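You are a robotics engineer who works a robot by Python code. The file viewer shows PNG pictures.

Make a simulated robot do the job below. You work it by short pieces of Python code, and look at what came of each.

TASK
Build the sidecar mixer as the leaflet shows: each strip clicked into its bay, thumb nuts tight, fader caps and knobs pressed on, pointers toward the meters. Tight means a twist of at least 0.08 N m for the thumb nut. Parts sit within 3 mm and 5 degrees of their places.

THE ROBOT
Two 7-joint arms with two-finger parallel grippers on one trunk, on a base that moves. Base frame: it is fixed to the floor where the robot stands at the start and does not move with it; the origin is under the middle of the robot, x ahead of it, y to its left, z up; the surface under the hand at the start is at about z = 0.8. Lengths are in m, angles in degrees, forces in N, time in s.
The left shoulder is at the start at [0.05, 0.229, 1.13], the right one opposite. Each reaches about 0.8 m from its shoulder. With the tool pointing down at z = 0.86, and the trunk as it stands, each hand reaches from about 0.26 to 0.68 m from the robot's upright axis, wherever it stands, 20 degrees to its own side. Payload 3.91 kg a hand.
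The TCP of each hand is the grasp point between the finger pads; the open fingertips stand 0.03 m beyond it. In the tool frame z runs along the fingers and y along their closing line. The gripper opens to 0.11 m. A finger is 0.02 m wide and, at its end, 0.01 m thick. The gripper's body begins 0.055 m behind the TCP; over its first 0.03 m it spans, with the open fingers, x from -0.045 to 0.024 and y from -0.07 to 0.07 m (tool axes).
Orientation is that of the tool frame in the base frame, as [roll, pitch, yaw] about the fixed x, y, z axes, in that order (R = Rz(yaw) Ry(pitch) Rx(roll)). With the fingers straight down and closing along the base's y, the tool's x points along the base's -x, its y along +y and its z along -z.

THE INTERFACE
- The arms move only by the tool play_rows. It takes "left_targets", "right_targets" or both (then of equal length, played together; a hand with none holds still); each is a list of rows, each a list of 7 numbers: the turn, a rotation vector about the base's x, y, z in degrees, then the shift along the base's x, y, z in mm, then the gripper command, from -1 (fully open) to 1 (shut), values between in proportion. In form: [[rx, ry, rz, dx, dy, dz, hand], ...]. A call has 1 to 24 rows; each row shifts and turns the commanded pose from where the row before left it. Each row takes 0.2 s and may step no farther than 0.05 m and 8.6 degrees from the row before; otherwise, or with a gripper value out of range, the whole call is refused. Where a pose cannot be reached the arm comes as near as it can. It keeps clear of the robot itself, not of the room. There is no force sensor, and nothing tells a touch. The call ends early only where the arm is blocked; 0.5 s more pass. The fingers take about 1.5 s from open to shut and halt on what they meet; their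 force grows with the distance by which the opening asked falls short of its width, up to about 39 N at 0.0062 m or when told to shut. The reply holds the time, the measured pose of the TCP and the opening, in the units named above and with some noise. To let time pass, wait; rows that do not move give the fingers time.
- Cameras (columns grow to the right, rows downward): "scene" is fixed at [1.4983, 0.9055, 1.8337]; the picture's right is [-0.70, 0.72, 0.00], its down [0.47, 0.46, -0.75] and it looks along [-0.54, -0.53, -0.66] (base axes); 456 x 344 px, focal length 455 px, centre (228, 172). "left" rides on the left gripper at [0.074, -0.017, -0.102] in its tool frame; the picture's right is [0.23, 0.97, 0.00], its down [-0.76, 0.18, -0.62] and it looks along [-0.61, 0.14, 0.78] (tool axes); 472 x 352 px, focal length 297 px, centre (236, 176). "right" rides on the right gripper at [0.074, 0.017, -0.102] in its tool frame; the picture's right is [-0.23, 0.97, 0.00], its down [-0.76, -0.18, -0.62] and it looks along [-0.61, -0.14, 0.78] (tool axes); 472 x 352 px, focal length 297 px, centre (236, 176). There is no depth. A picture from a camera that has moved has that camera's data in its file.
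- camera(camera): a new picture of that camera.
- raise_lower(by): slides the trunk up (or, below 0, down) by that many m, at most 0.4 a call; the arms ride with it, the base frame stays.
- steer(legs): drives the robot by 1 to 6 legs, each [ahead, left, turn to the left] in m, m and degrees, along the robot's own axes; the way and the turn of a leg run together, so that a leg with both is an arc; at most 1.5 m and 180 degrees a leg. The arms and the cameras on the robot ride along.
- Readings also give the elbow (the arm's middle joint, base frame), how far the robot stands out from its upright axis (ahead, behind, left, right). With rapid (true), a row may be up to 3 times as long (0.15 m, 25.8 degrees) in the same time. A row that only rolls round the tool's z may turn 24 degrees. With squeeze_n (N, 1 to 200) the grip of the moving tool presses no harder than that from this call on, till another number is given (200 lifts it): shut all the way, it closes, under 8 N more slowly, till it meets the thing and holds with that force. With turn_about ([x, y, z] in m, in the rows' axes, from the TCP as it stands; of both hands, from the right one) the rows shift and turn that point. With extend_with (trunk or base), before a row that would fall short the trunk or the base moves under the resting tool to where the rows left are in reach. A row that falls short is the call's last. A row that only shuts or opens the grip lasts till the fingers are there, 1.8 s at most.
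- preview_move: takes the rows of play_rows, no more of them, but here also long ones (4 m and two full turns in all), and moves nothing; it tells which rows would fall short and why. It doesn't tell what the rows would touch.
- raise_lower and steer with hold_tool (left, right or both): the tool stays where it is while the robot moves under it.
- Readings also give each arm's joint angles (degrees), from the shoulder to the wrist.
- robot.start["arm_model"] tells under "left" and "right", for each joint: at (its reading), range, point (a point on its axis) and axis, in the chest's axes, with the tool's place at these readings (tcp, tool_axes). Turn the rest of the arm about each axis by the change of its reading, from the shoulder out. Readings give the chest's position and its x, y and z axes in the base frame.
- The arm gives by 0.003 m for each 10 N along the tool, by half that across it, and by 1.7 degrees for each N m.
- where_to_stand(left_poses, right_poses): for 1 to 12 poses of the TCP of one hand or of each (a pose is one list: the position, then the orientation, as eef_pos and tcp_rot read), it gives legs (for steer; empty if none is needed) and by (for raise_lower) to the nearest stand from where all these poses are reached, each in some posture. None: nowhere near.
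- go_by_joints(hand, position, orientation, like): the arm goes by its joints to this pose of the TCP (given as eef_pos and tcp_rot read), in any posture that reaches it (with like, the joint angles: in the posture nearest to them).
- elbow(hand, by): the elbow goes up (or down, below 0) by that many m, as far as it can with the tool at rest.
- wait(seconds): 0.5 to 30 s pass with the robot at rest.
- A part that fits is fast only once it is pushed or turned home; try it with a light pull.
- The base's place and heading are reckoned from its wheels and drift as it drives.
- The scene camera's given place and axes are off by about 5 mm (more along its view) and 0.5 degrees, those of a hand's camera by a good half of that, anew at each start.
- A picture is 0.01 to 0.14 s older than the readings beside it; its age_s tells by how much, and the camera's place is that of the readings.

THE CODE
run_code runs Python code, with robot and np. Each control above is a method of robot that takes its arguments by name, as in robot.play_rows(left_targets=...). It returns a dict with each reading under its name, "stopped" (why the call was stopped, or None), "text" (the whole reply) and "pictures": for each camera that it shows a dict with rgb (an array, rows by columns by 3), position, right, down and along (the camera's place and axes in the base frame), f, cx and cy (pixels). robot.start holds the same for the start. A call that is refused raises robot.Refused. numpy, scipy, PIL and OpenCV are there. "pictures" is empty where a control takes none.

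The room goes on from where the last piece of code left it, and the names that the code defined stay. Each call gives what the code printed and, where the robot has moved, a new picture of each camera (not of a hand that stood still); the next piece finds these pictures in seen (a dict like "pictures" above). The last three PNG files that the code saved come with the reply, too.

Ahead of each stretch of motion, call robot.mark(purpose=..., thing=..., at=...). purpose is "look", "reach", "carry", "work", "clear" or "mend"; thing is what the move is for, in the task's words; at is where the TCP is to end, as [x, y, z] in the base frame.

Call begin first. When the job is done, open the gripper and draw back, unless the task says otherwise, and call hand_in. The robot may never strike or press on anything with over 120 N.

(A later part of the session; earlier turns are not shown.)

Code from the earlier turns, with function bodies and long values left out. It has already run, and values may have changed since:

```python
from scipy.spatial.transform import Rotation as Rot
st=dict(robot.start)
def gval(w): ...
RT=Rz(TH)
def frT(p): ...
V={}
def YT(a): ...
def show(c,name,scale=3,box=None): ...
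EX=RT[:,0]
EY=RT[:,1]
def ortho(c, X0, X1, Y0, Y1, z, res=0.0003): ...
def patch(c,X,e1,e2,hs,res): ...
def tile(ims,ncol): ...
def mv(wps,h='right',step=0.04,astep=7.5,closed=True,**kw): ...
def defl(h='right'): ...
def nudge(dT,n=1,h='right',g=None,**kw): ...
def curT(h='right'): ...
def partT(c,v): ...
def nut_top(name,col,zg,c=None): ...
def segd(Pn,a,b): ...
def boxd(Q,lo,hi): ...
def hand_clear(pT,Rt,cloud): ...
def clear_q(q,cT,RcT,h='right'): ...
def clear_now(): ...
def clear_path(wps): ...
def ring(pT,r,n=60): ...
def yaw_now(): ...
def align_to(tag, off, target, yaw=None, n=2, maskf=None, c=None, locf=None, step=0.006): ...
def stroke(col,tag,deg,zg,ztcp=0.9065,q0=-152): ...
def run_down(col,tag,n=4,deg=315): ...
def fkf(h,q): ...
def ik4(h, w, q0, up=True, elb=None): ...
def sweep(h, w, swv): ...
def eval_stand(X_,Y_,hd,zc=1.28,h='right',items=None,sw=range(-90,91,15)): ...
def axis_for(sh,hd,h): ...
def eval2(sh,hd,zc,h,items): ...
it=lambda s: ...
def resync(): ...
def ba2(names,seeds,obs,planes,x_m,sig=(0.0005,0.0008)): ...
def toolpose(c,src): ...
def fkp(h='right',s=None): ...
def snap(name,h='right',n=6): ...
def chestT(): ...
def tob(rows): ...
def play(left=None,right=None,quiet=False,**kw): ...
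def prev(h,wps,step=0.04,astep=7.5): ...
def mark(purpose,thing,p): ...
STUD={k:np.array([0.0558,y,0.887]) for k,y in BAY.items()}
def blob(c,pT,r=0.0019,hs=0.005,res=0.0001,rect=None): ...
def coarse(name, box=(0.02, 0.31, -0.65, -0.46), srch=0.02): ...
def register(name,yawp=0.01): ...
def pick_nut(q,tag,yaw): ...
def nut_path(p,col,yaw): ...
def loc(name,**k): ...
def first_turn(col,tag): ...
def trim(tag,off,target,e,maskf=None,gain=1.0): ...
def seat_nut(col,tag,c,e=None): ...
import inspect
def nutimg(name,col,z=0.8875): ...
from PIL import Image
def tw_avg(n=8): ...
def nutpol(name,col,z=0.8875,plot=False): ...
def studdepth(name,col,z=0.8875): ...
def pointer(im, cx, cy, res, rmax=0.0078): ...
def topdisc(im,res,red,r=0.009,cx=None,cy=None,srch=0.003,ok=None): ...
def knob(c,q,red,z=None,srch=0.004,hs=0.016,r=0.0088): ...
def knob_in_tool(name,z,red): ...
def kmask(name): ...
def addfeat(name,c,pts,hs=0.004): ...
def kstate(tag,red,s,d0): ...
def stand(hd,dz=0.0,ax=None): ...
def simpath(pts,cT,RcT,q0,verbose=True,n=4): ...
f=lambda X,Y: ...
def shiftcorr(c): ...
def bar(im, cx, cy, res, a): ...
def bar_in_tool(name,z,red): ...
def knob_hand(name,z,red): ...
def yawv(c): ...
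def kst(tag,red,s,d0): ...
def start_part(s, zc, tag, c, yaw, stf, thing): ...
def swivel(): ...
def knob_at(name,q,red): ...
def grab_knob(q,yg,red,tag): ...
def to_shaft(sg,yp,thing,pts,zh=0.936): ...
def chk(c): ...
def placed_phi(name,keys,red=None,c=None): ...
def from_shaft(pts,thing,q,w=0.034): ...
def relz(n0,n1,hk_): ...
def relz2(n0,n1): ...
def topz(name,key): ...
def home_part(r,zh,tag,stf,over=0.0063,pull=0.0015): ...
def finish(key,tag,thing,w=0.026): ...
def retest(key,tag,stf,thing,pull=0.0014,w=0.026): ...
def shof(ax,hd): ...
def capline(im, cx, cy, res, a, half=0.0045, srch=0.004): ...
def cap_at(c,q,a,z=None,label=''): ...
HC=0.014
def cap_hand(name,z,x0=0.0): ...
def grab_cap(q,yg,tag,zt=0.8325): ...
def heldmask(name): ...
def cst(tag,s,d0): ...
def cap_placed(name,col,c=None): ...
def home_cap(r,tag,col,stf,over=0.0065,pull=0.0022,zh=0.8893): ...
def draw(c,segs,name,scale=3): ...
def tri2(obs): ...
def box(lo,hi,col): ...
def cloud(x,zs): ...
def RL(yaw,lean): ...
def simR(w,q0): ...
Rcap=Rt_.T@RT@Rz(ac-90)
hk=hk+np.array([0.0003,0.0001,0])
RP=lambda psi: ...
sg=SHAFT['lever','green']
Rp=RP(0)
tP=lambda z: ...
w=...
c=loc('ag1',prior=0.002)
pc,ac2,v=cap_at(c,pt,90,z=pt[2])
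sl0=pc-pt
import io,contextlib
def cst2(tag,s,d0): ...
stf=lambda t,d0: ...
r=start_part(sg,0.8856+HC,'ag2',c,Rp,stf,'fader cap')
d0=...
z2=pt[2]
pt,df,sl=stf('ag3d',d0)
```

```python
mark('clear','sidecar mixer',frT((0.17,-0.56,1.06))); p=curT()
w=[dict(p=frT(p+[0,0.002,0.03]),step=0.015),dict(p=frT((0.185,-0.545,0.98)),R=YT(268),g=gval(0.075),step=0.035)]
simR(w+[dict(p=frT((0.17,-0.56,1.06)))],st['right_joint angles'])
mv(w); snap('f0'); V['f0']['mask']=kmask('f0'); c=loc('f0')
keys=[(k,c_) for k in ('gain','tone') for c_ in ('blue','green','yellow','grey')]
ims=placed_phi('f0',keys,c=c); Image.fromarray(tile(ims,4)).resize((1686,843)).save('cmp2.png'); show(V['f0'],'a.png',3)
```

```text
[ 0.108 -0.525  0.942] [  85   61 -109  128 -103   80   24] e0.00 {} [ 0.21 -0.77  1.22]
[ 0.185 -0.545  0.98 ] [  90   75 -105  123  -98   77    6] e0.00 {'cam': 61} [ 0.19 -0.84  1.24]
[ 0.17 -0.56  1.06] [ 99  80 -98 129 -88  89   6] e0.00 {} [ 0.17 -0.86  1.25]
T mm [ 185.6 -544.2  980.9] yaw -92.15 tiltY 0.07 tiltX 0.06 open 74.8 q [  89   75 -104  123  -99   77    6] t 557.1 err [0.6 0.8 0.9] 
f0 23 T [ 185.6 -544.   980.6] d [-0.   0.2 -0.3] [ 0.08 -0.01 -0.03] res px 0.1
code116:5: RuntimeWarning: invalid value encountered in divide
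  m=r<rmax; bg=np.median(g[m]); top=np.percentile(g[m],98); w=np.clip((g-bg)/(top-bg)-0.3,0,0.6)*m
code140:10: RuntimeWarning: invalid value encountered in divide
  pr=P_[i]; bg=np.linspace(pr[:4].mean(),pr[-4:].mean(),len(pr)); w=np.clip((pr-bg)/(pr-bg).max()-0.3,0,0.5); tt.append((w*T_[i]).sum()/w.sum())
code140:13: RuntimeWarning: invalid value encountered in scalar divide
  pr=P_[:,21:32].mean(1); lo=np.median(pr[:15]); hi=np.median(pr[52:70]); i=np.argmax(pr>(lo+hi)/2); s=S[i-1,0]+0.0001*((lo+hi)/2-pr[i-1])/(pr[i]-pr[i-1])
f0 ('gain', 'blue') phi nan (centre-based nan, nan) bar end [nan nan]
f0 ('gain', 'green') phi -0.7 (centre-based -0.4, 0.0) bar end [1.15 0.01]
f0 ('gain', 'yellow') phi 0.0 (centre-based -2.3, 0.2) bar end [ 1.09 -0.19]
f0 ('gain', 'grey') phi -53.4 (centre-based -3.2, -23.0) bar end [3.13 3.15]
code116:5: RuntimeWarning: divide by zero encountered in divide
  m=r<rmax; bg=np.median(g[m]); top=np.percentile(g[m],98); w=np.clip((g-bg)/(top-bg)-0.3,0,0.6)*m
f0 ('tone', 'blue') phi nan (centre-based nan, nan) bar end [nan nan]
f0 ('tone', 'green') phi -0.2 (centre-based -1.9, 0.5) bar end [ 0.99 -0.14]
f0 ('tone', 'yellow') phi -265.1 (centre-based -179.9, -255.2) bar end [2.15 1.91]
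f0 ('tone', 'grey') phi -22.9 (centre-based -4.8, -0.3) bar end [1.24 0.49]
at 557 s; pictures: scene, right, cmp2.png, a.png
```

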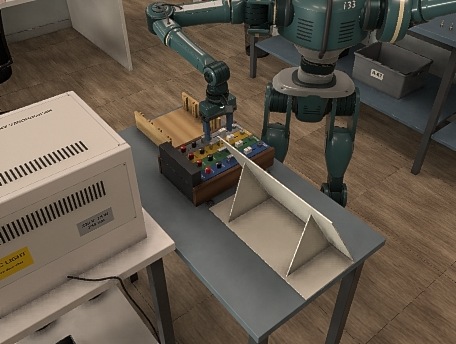

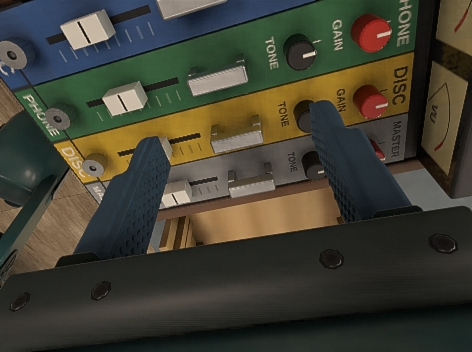

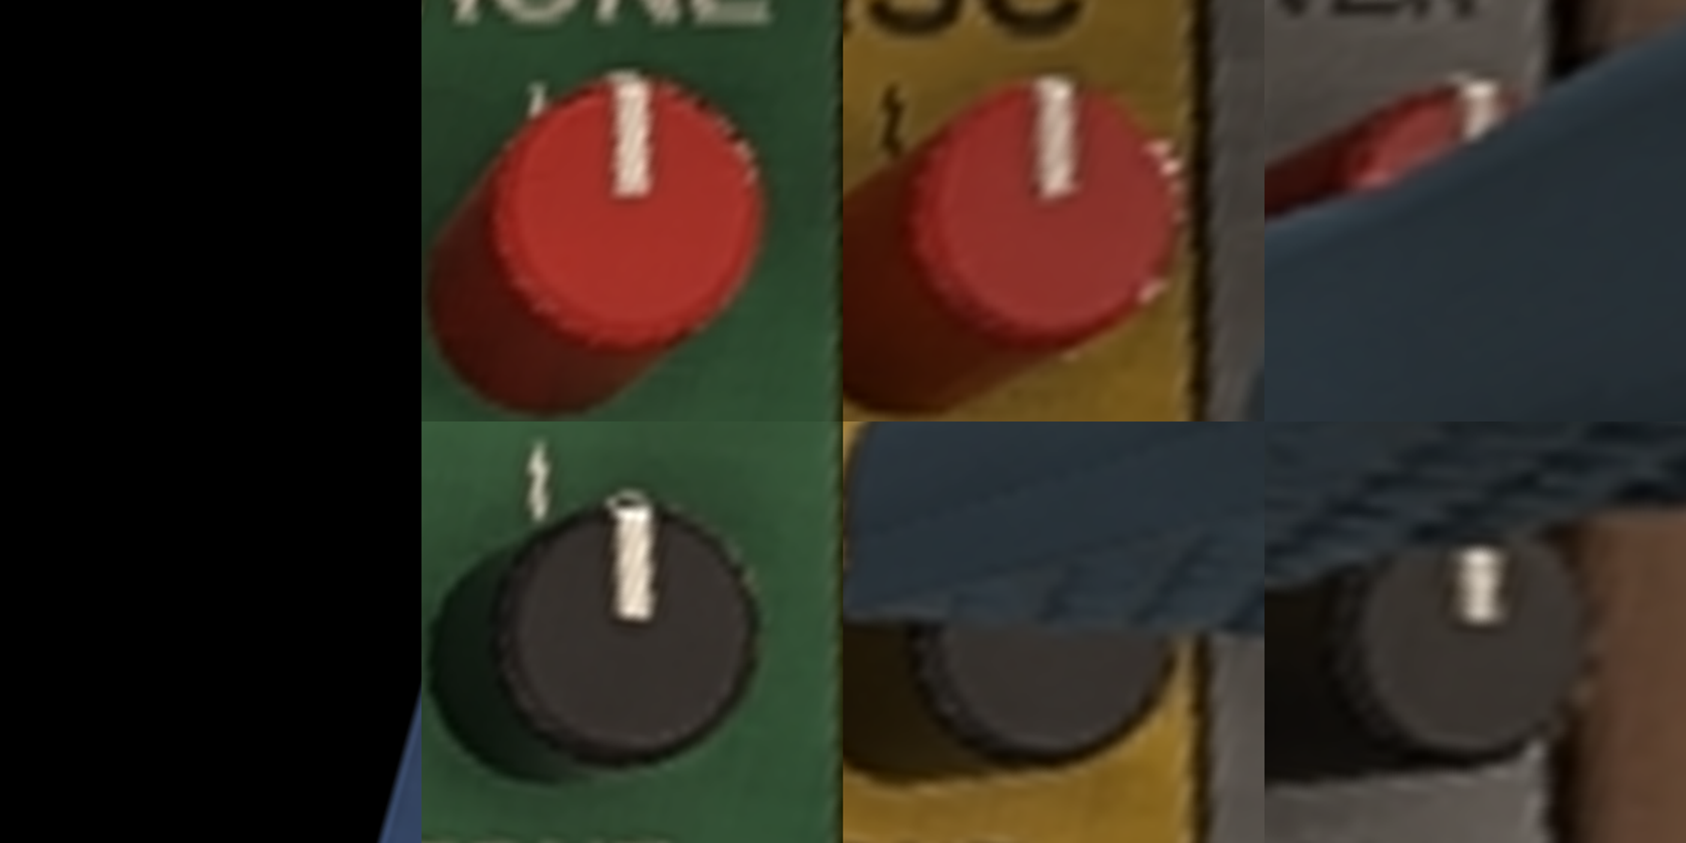

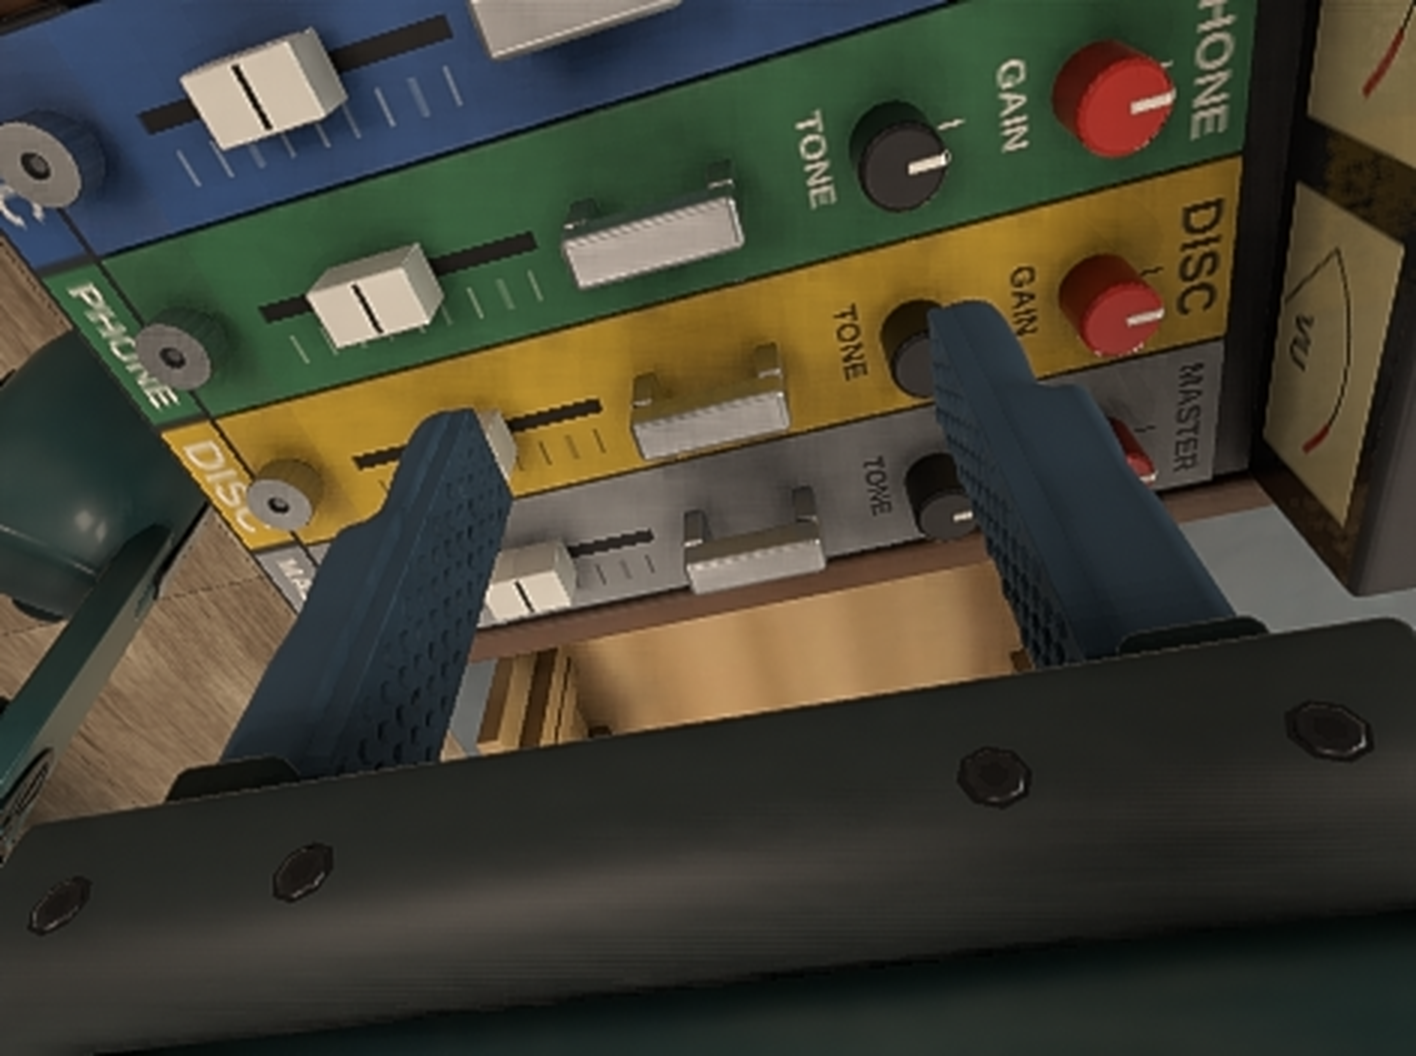

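```python
mv([dict(p=frT((0.165,-0.545,1.07)),R=YT(268),g=-1.0,step=0.035)]); clear_now(); snap('f1'); V['f1']['mask']=kmask('f1'); c=loc('f1')
for n in ('u1','ad1','ad2o','ae1','ae2o','af1','af3o','ag1','ag3o'):
    cc=loc(n,verbose=False)
    for col in ('blue','green','yellow','grey'):
        P_=frT((*STUD[col][:2],0.8875))
        if (n,col)==('u1','grey') or (P_-cc['position'])@cc['along']<0.03 or patch(cc,P_,EX,EY,0.0095,0.001)[1].max()>0: continue
        print(col,end=' '); nut_top(n,col,0.8875,cc)
show(V['f1'],'a.png',3)
Image.fromarray(np.clip(ortho(c,0.02,0.32,-0.665,-0.445,0.892,0.00025)*1.3,0,255).astype(np.uint8)).save('b.png')
```

```text
T mm [ 164.7 -545.1 1069.1] yaw -91.59 tiltY -0.12 tiltX 0.25 open 110.0 q [ 97  77 -94 129 -87  91   9] t 558.1 err [-0.3 -0.1 -0.9] 
clear mm {'body': 135, 'motor': 173, 'cam': 129, 'wrist': 164, 'fing': 130, 'fore': 228, 'upper': 415, 'bridge': 159} elbow [ 0.182 -0.846  1.252]
f1 29 T [ 165.  -544.7 1069.1] d [0.3 0.4 0. ] [ 0.03 -0.02 -0.02] res px 0.09
green u1 n 16 nut top z 887.5 side 0.0 r 8.65 inl 0.99
yellow u1 n 16 nut top z 887.2 side 0.0 r 8.60 inl 0.97
blue ad1 n 18 nut top z 887.4 side 0.1 r 8.68 inl 0.76
green ad1 n 18 nut top z 887.4 side 0.0 r 8.75 inl 0.70
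blue ad2o n 17 nut top z 887.4 side 0.1 r 8.66 inl 0.81
grey ae1 n 17 nut top z 887.3 side 0.2 r 8.46 inl 0.84
yellow af1 n 12 nut top z 887.1 side 0.1 r 8.27 inl 0.78
yellow af3o n 10 nut top z 887.8 side 0.3 r 9.07 inl 0.64
blue ag1 n 18 nut top z 887.2 side 0.0 r 8.58 inl 0.95
blue ag3o n 17 nut top z 887.3 side 0.0 r 8.56 inl 0.91
at 558 s; pictures: scene, right, a.png, b.png
```

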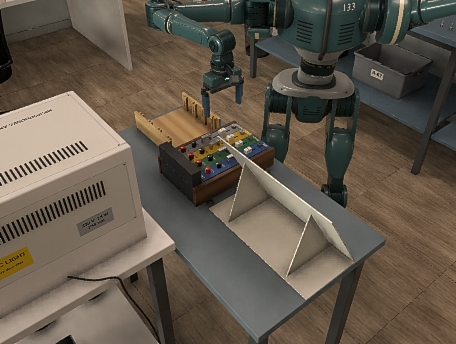

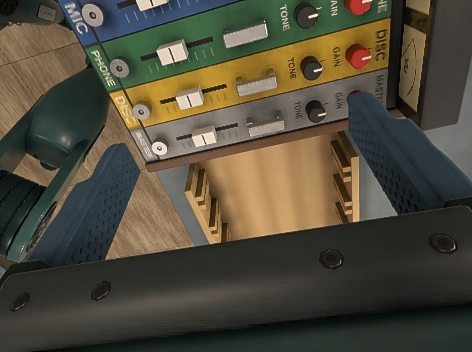

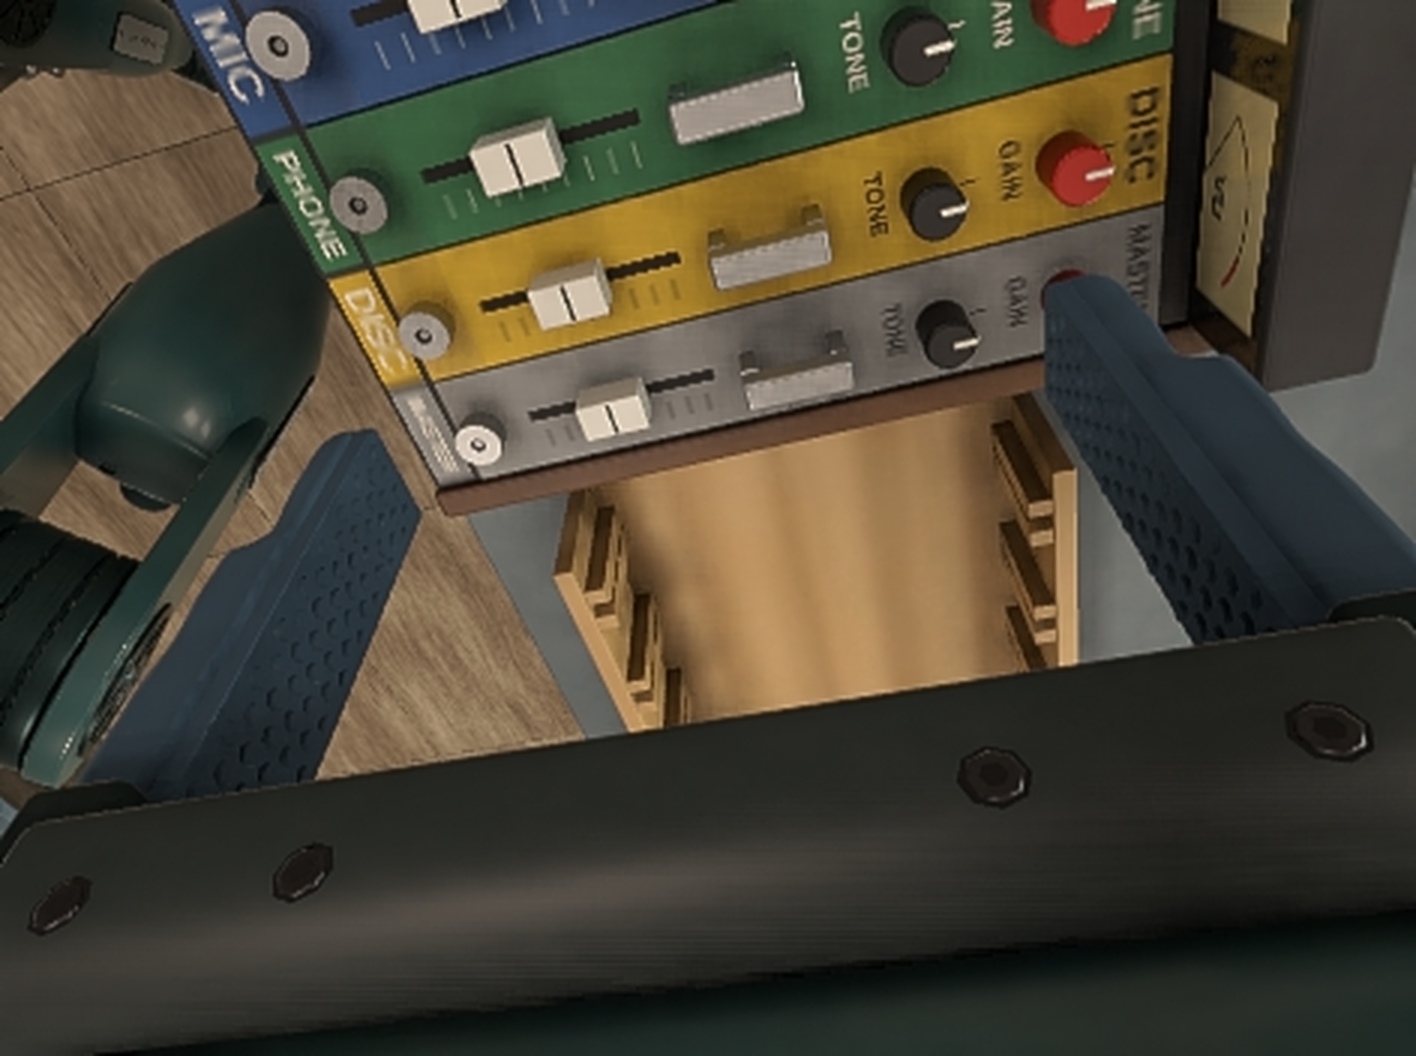

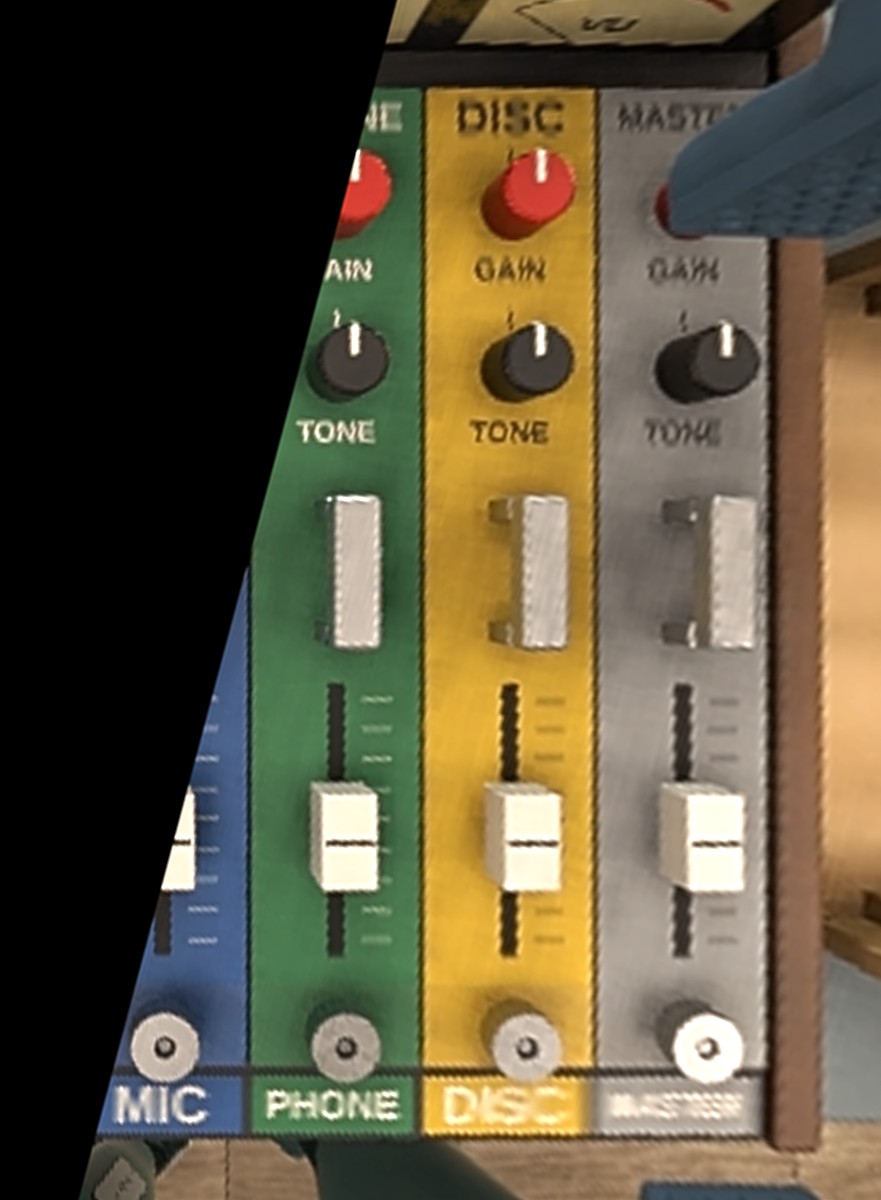

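Request:
hand_in()

```text
Handed in.
```

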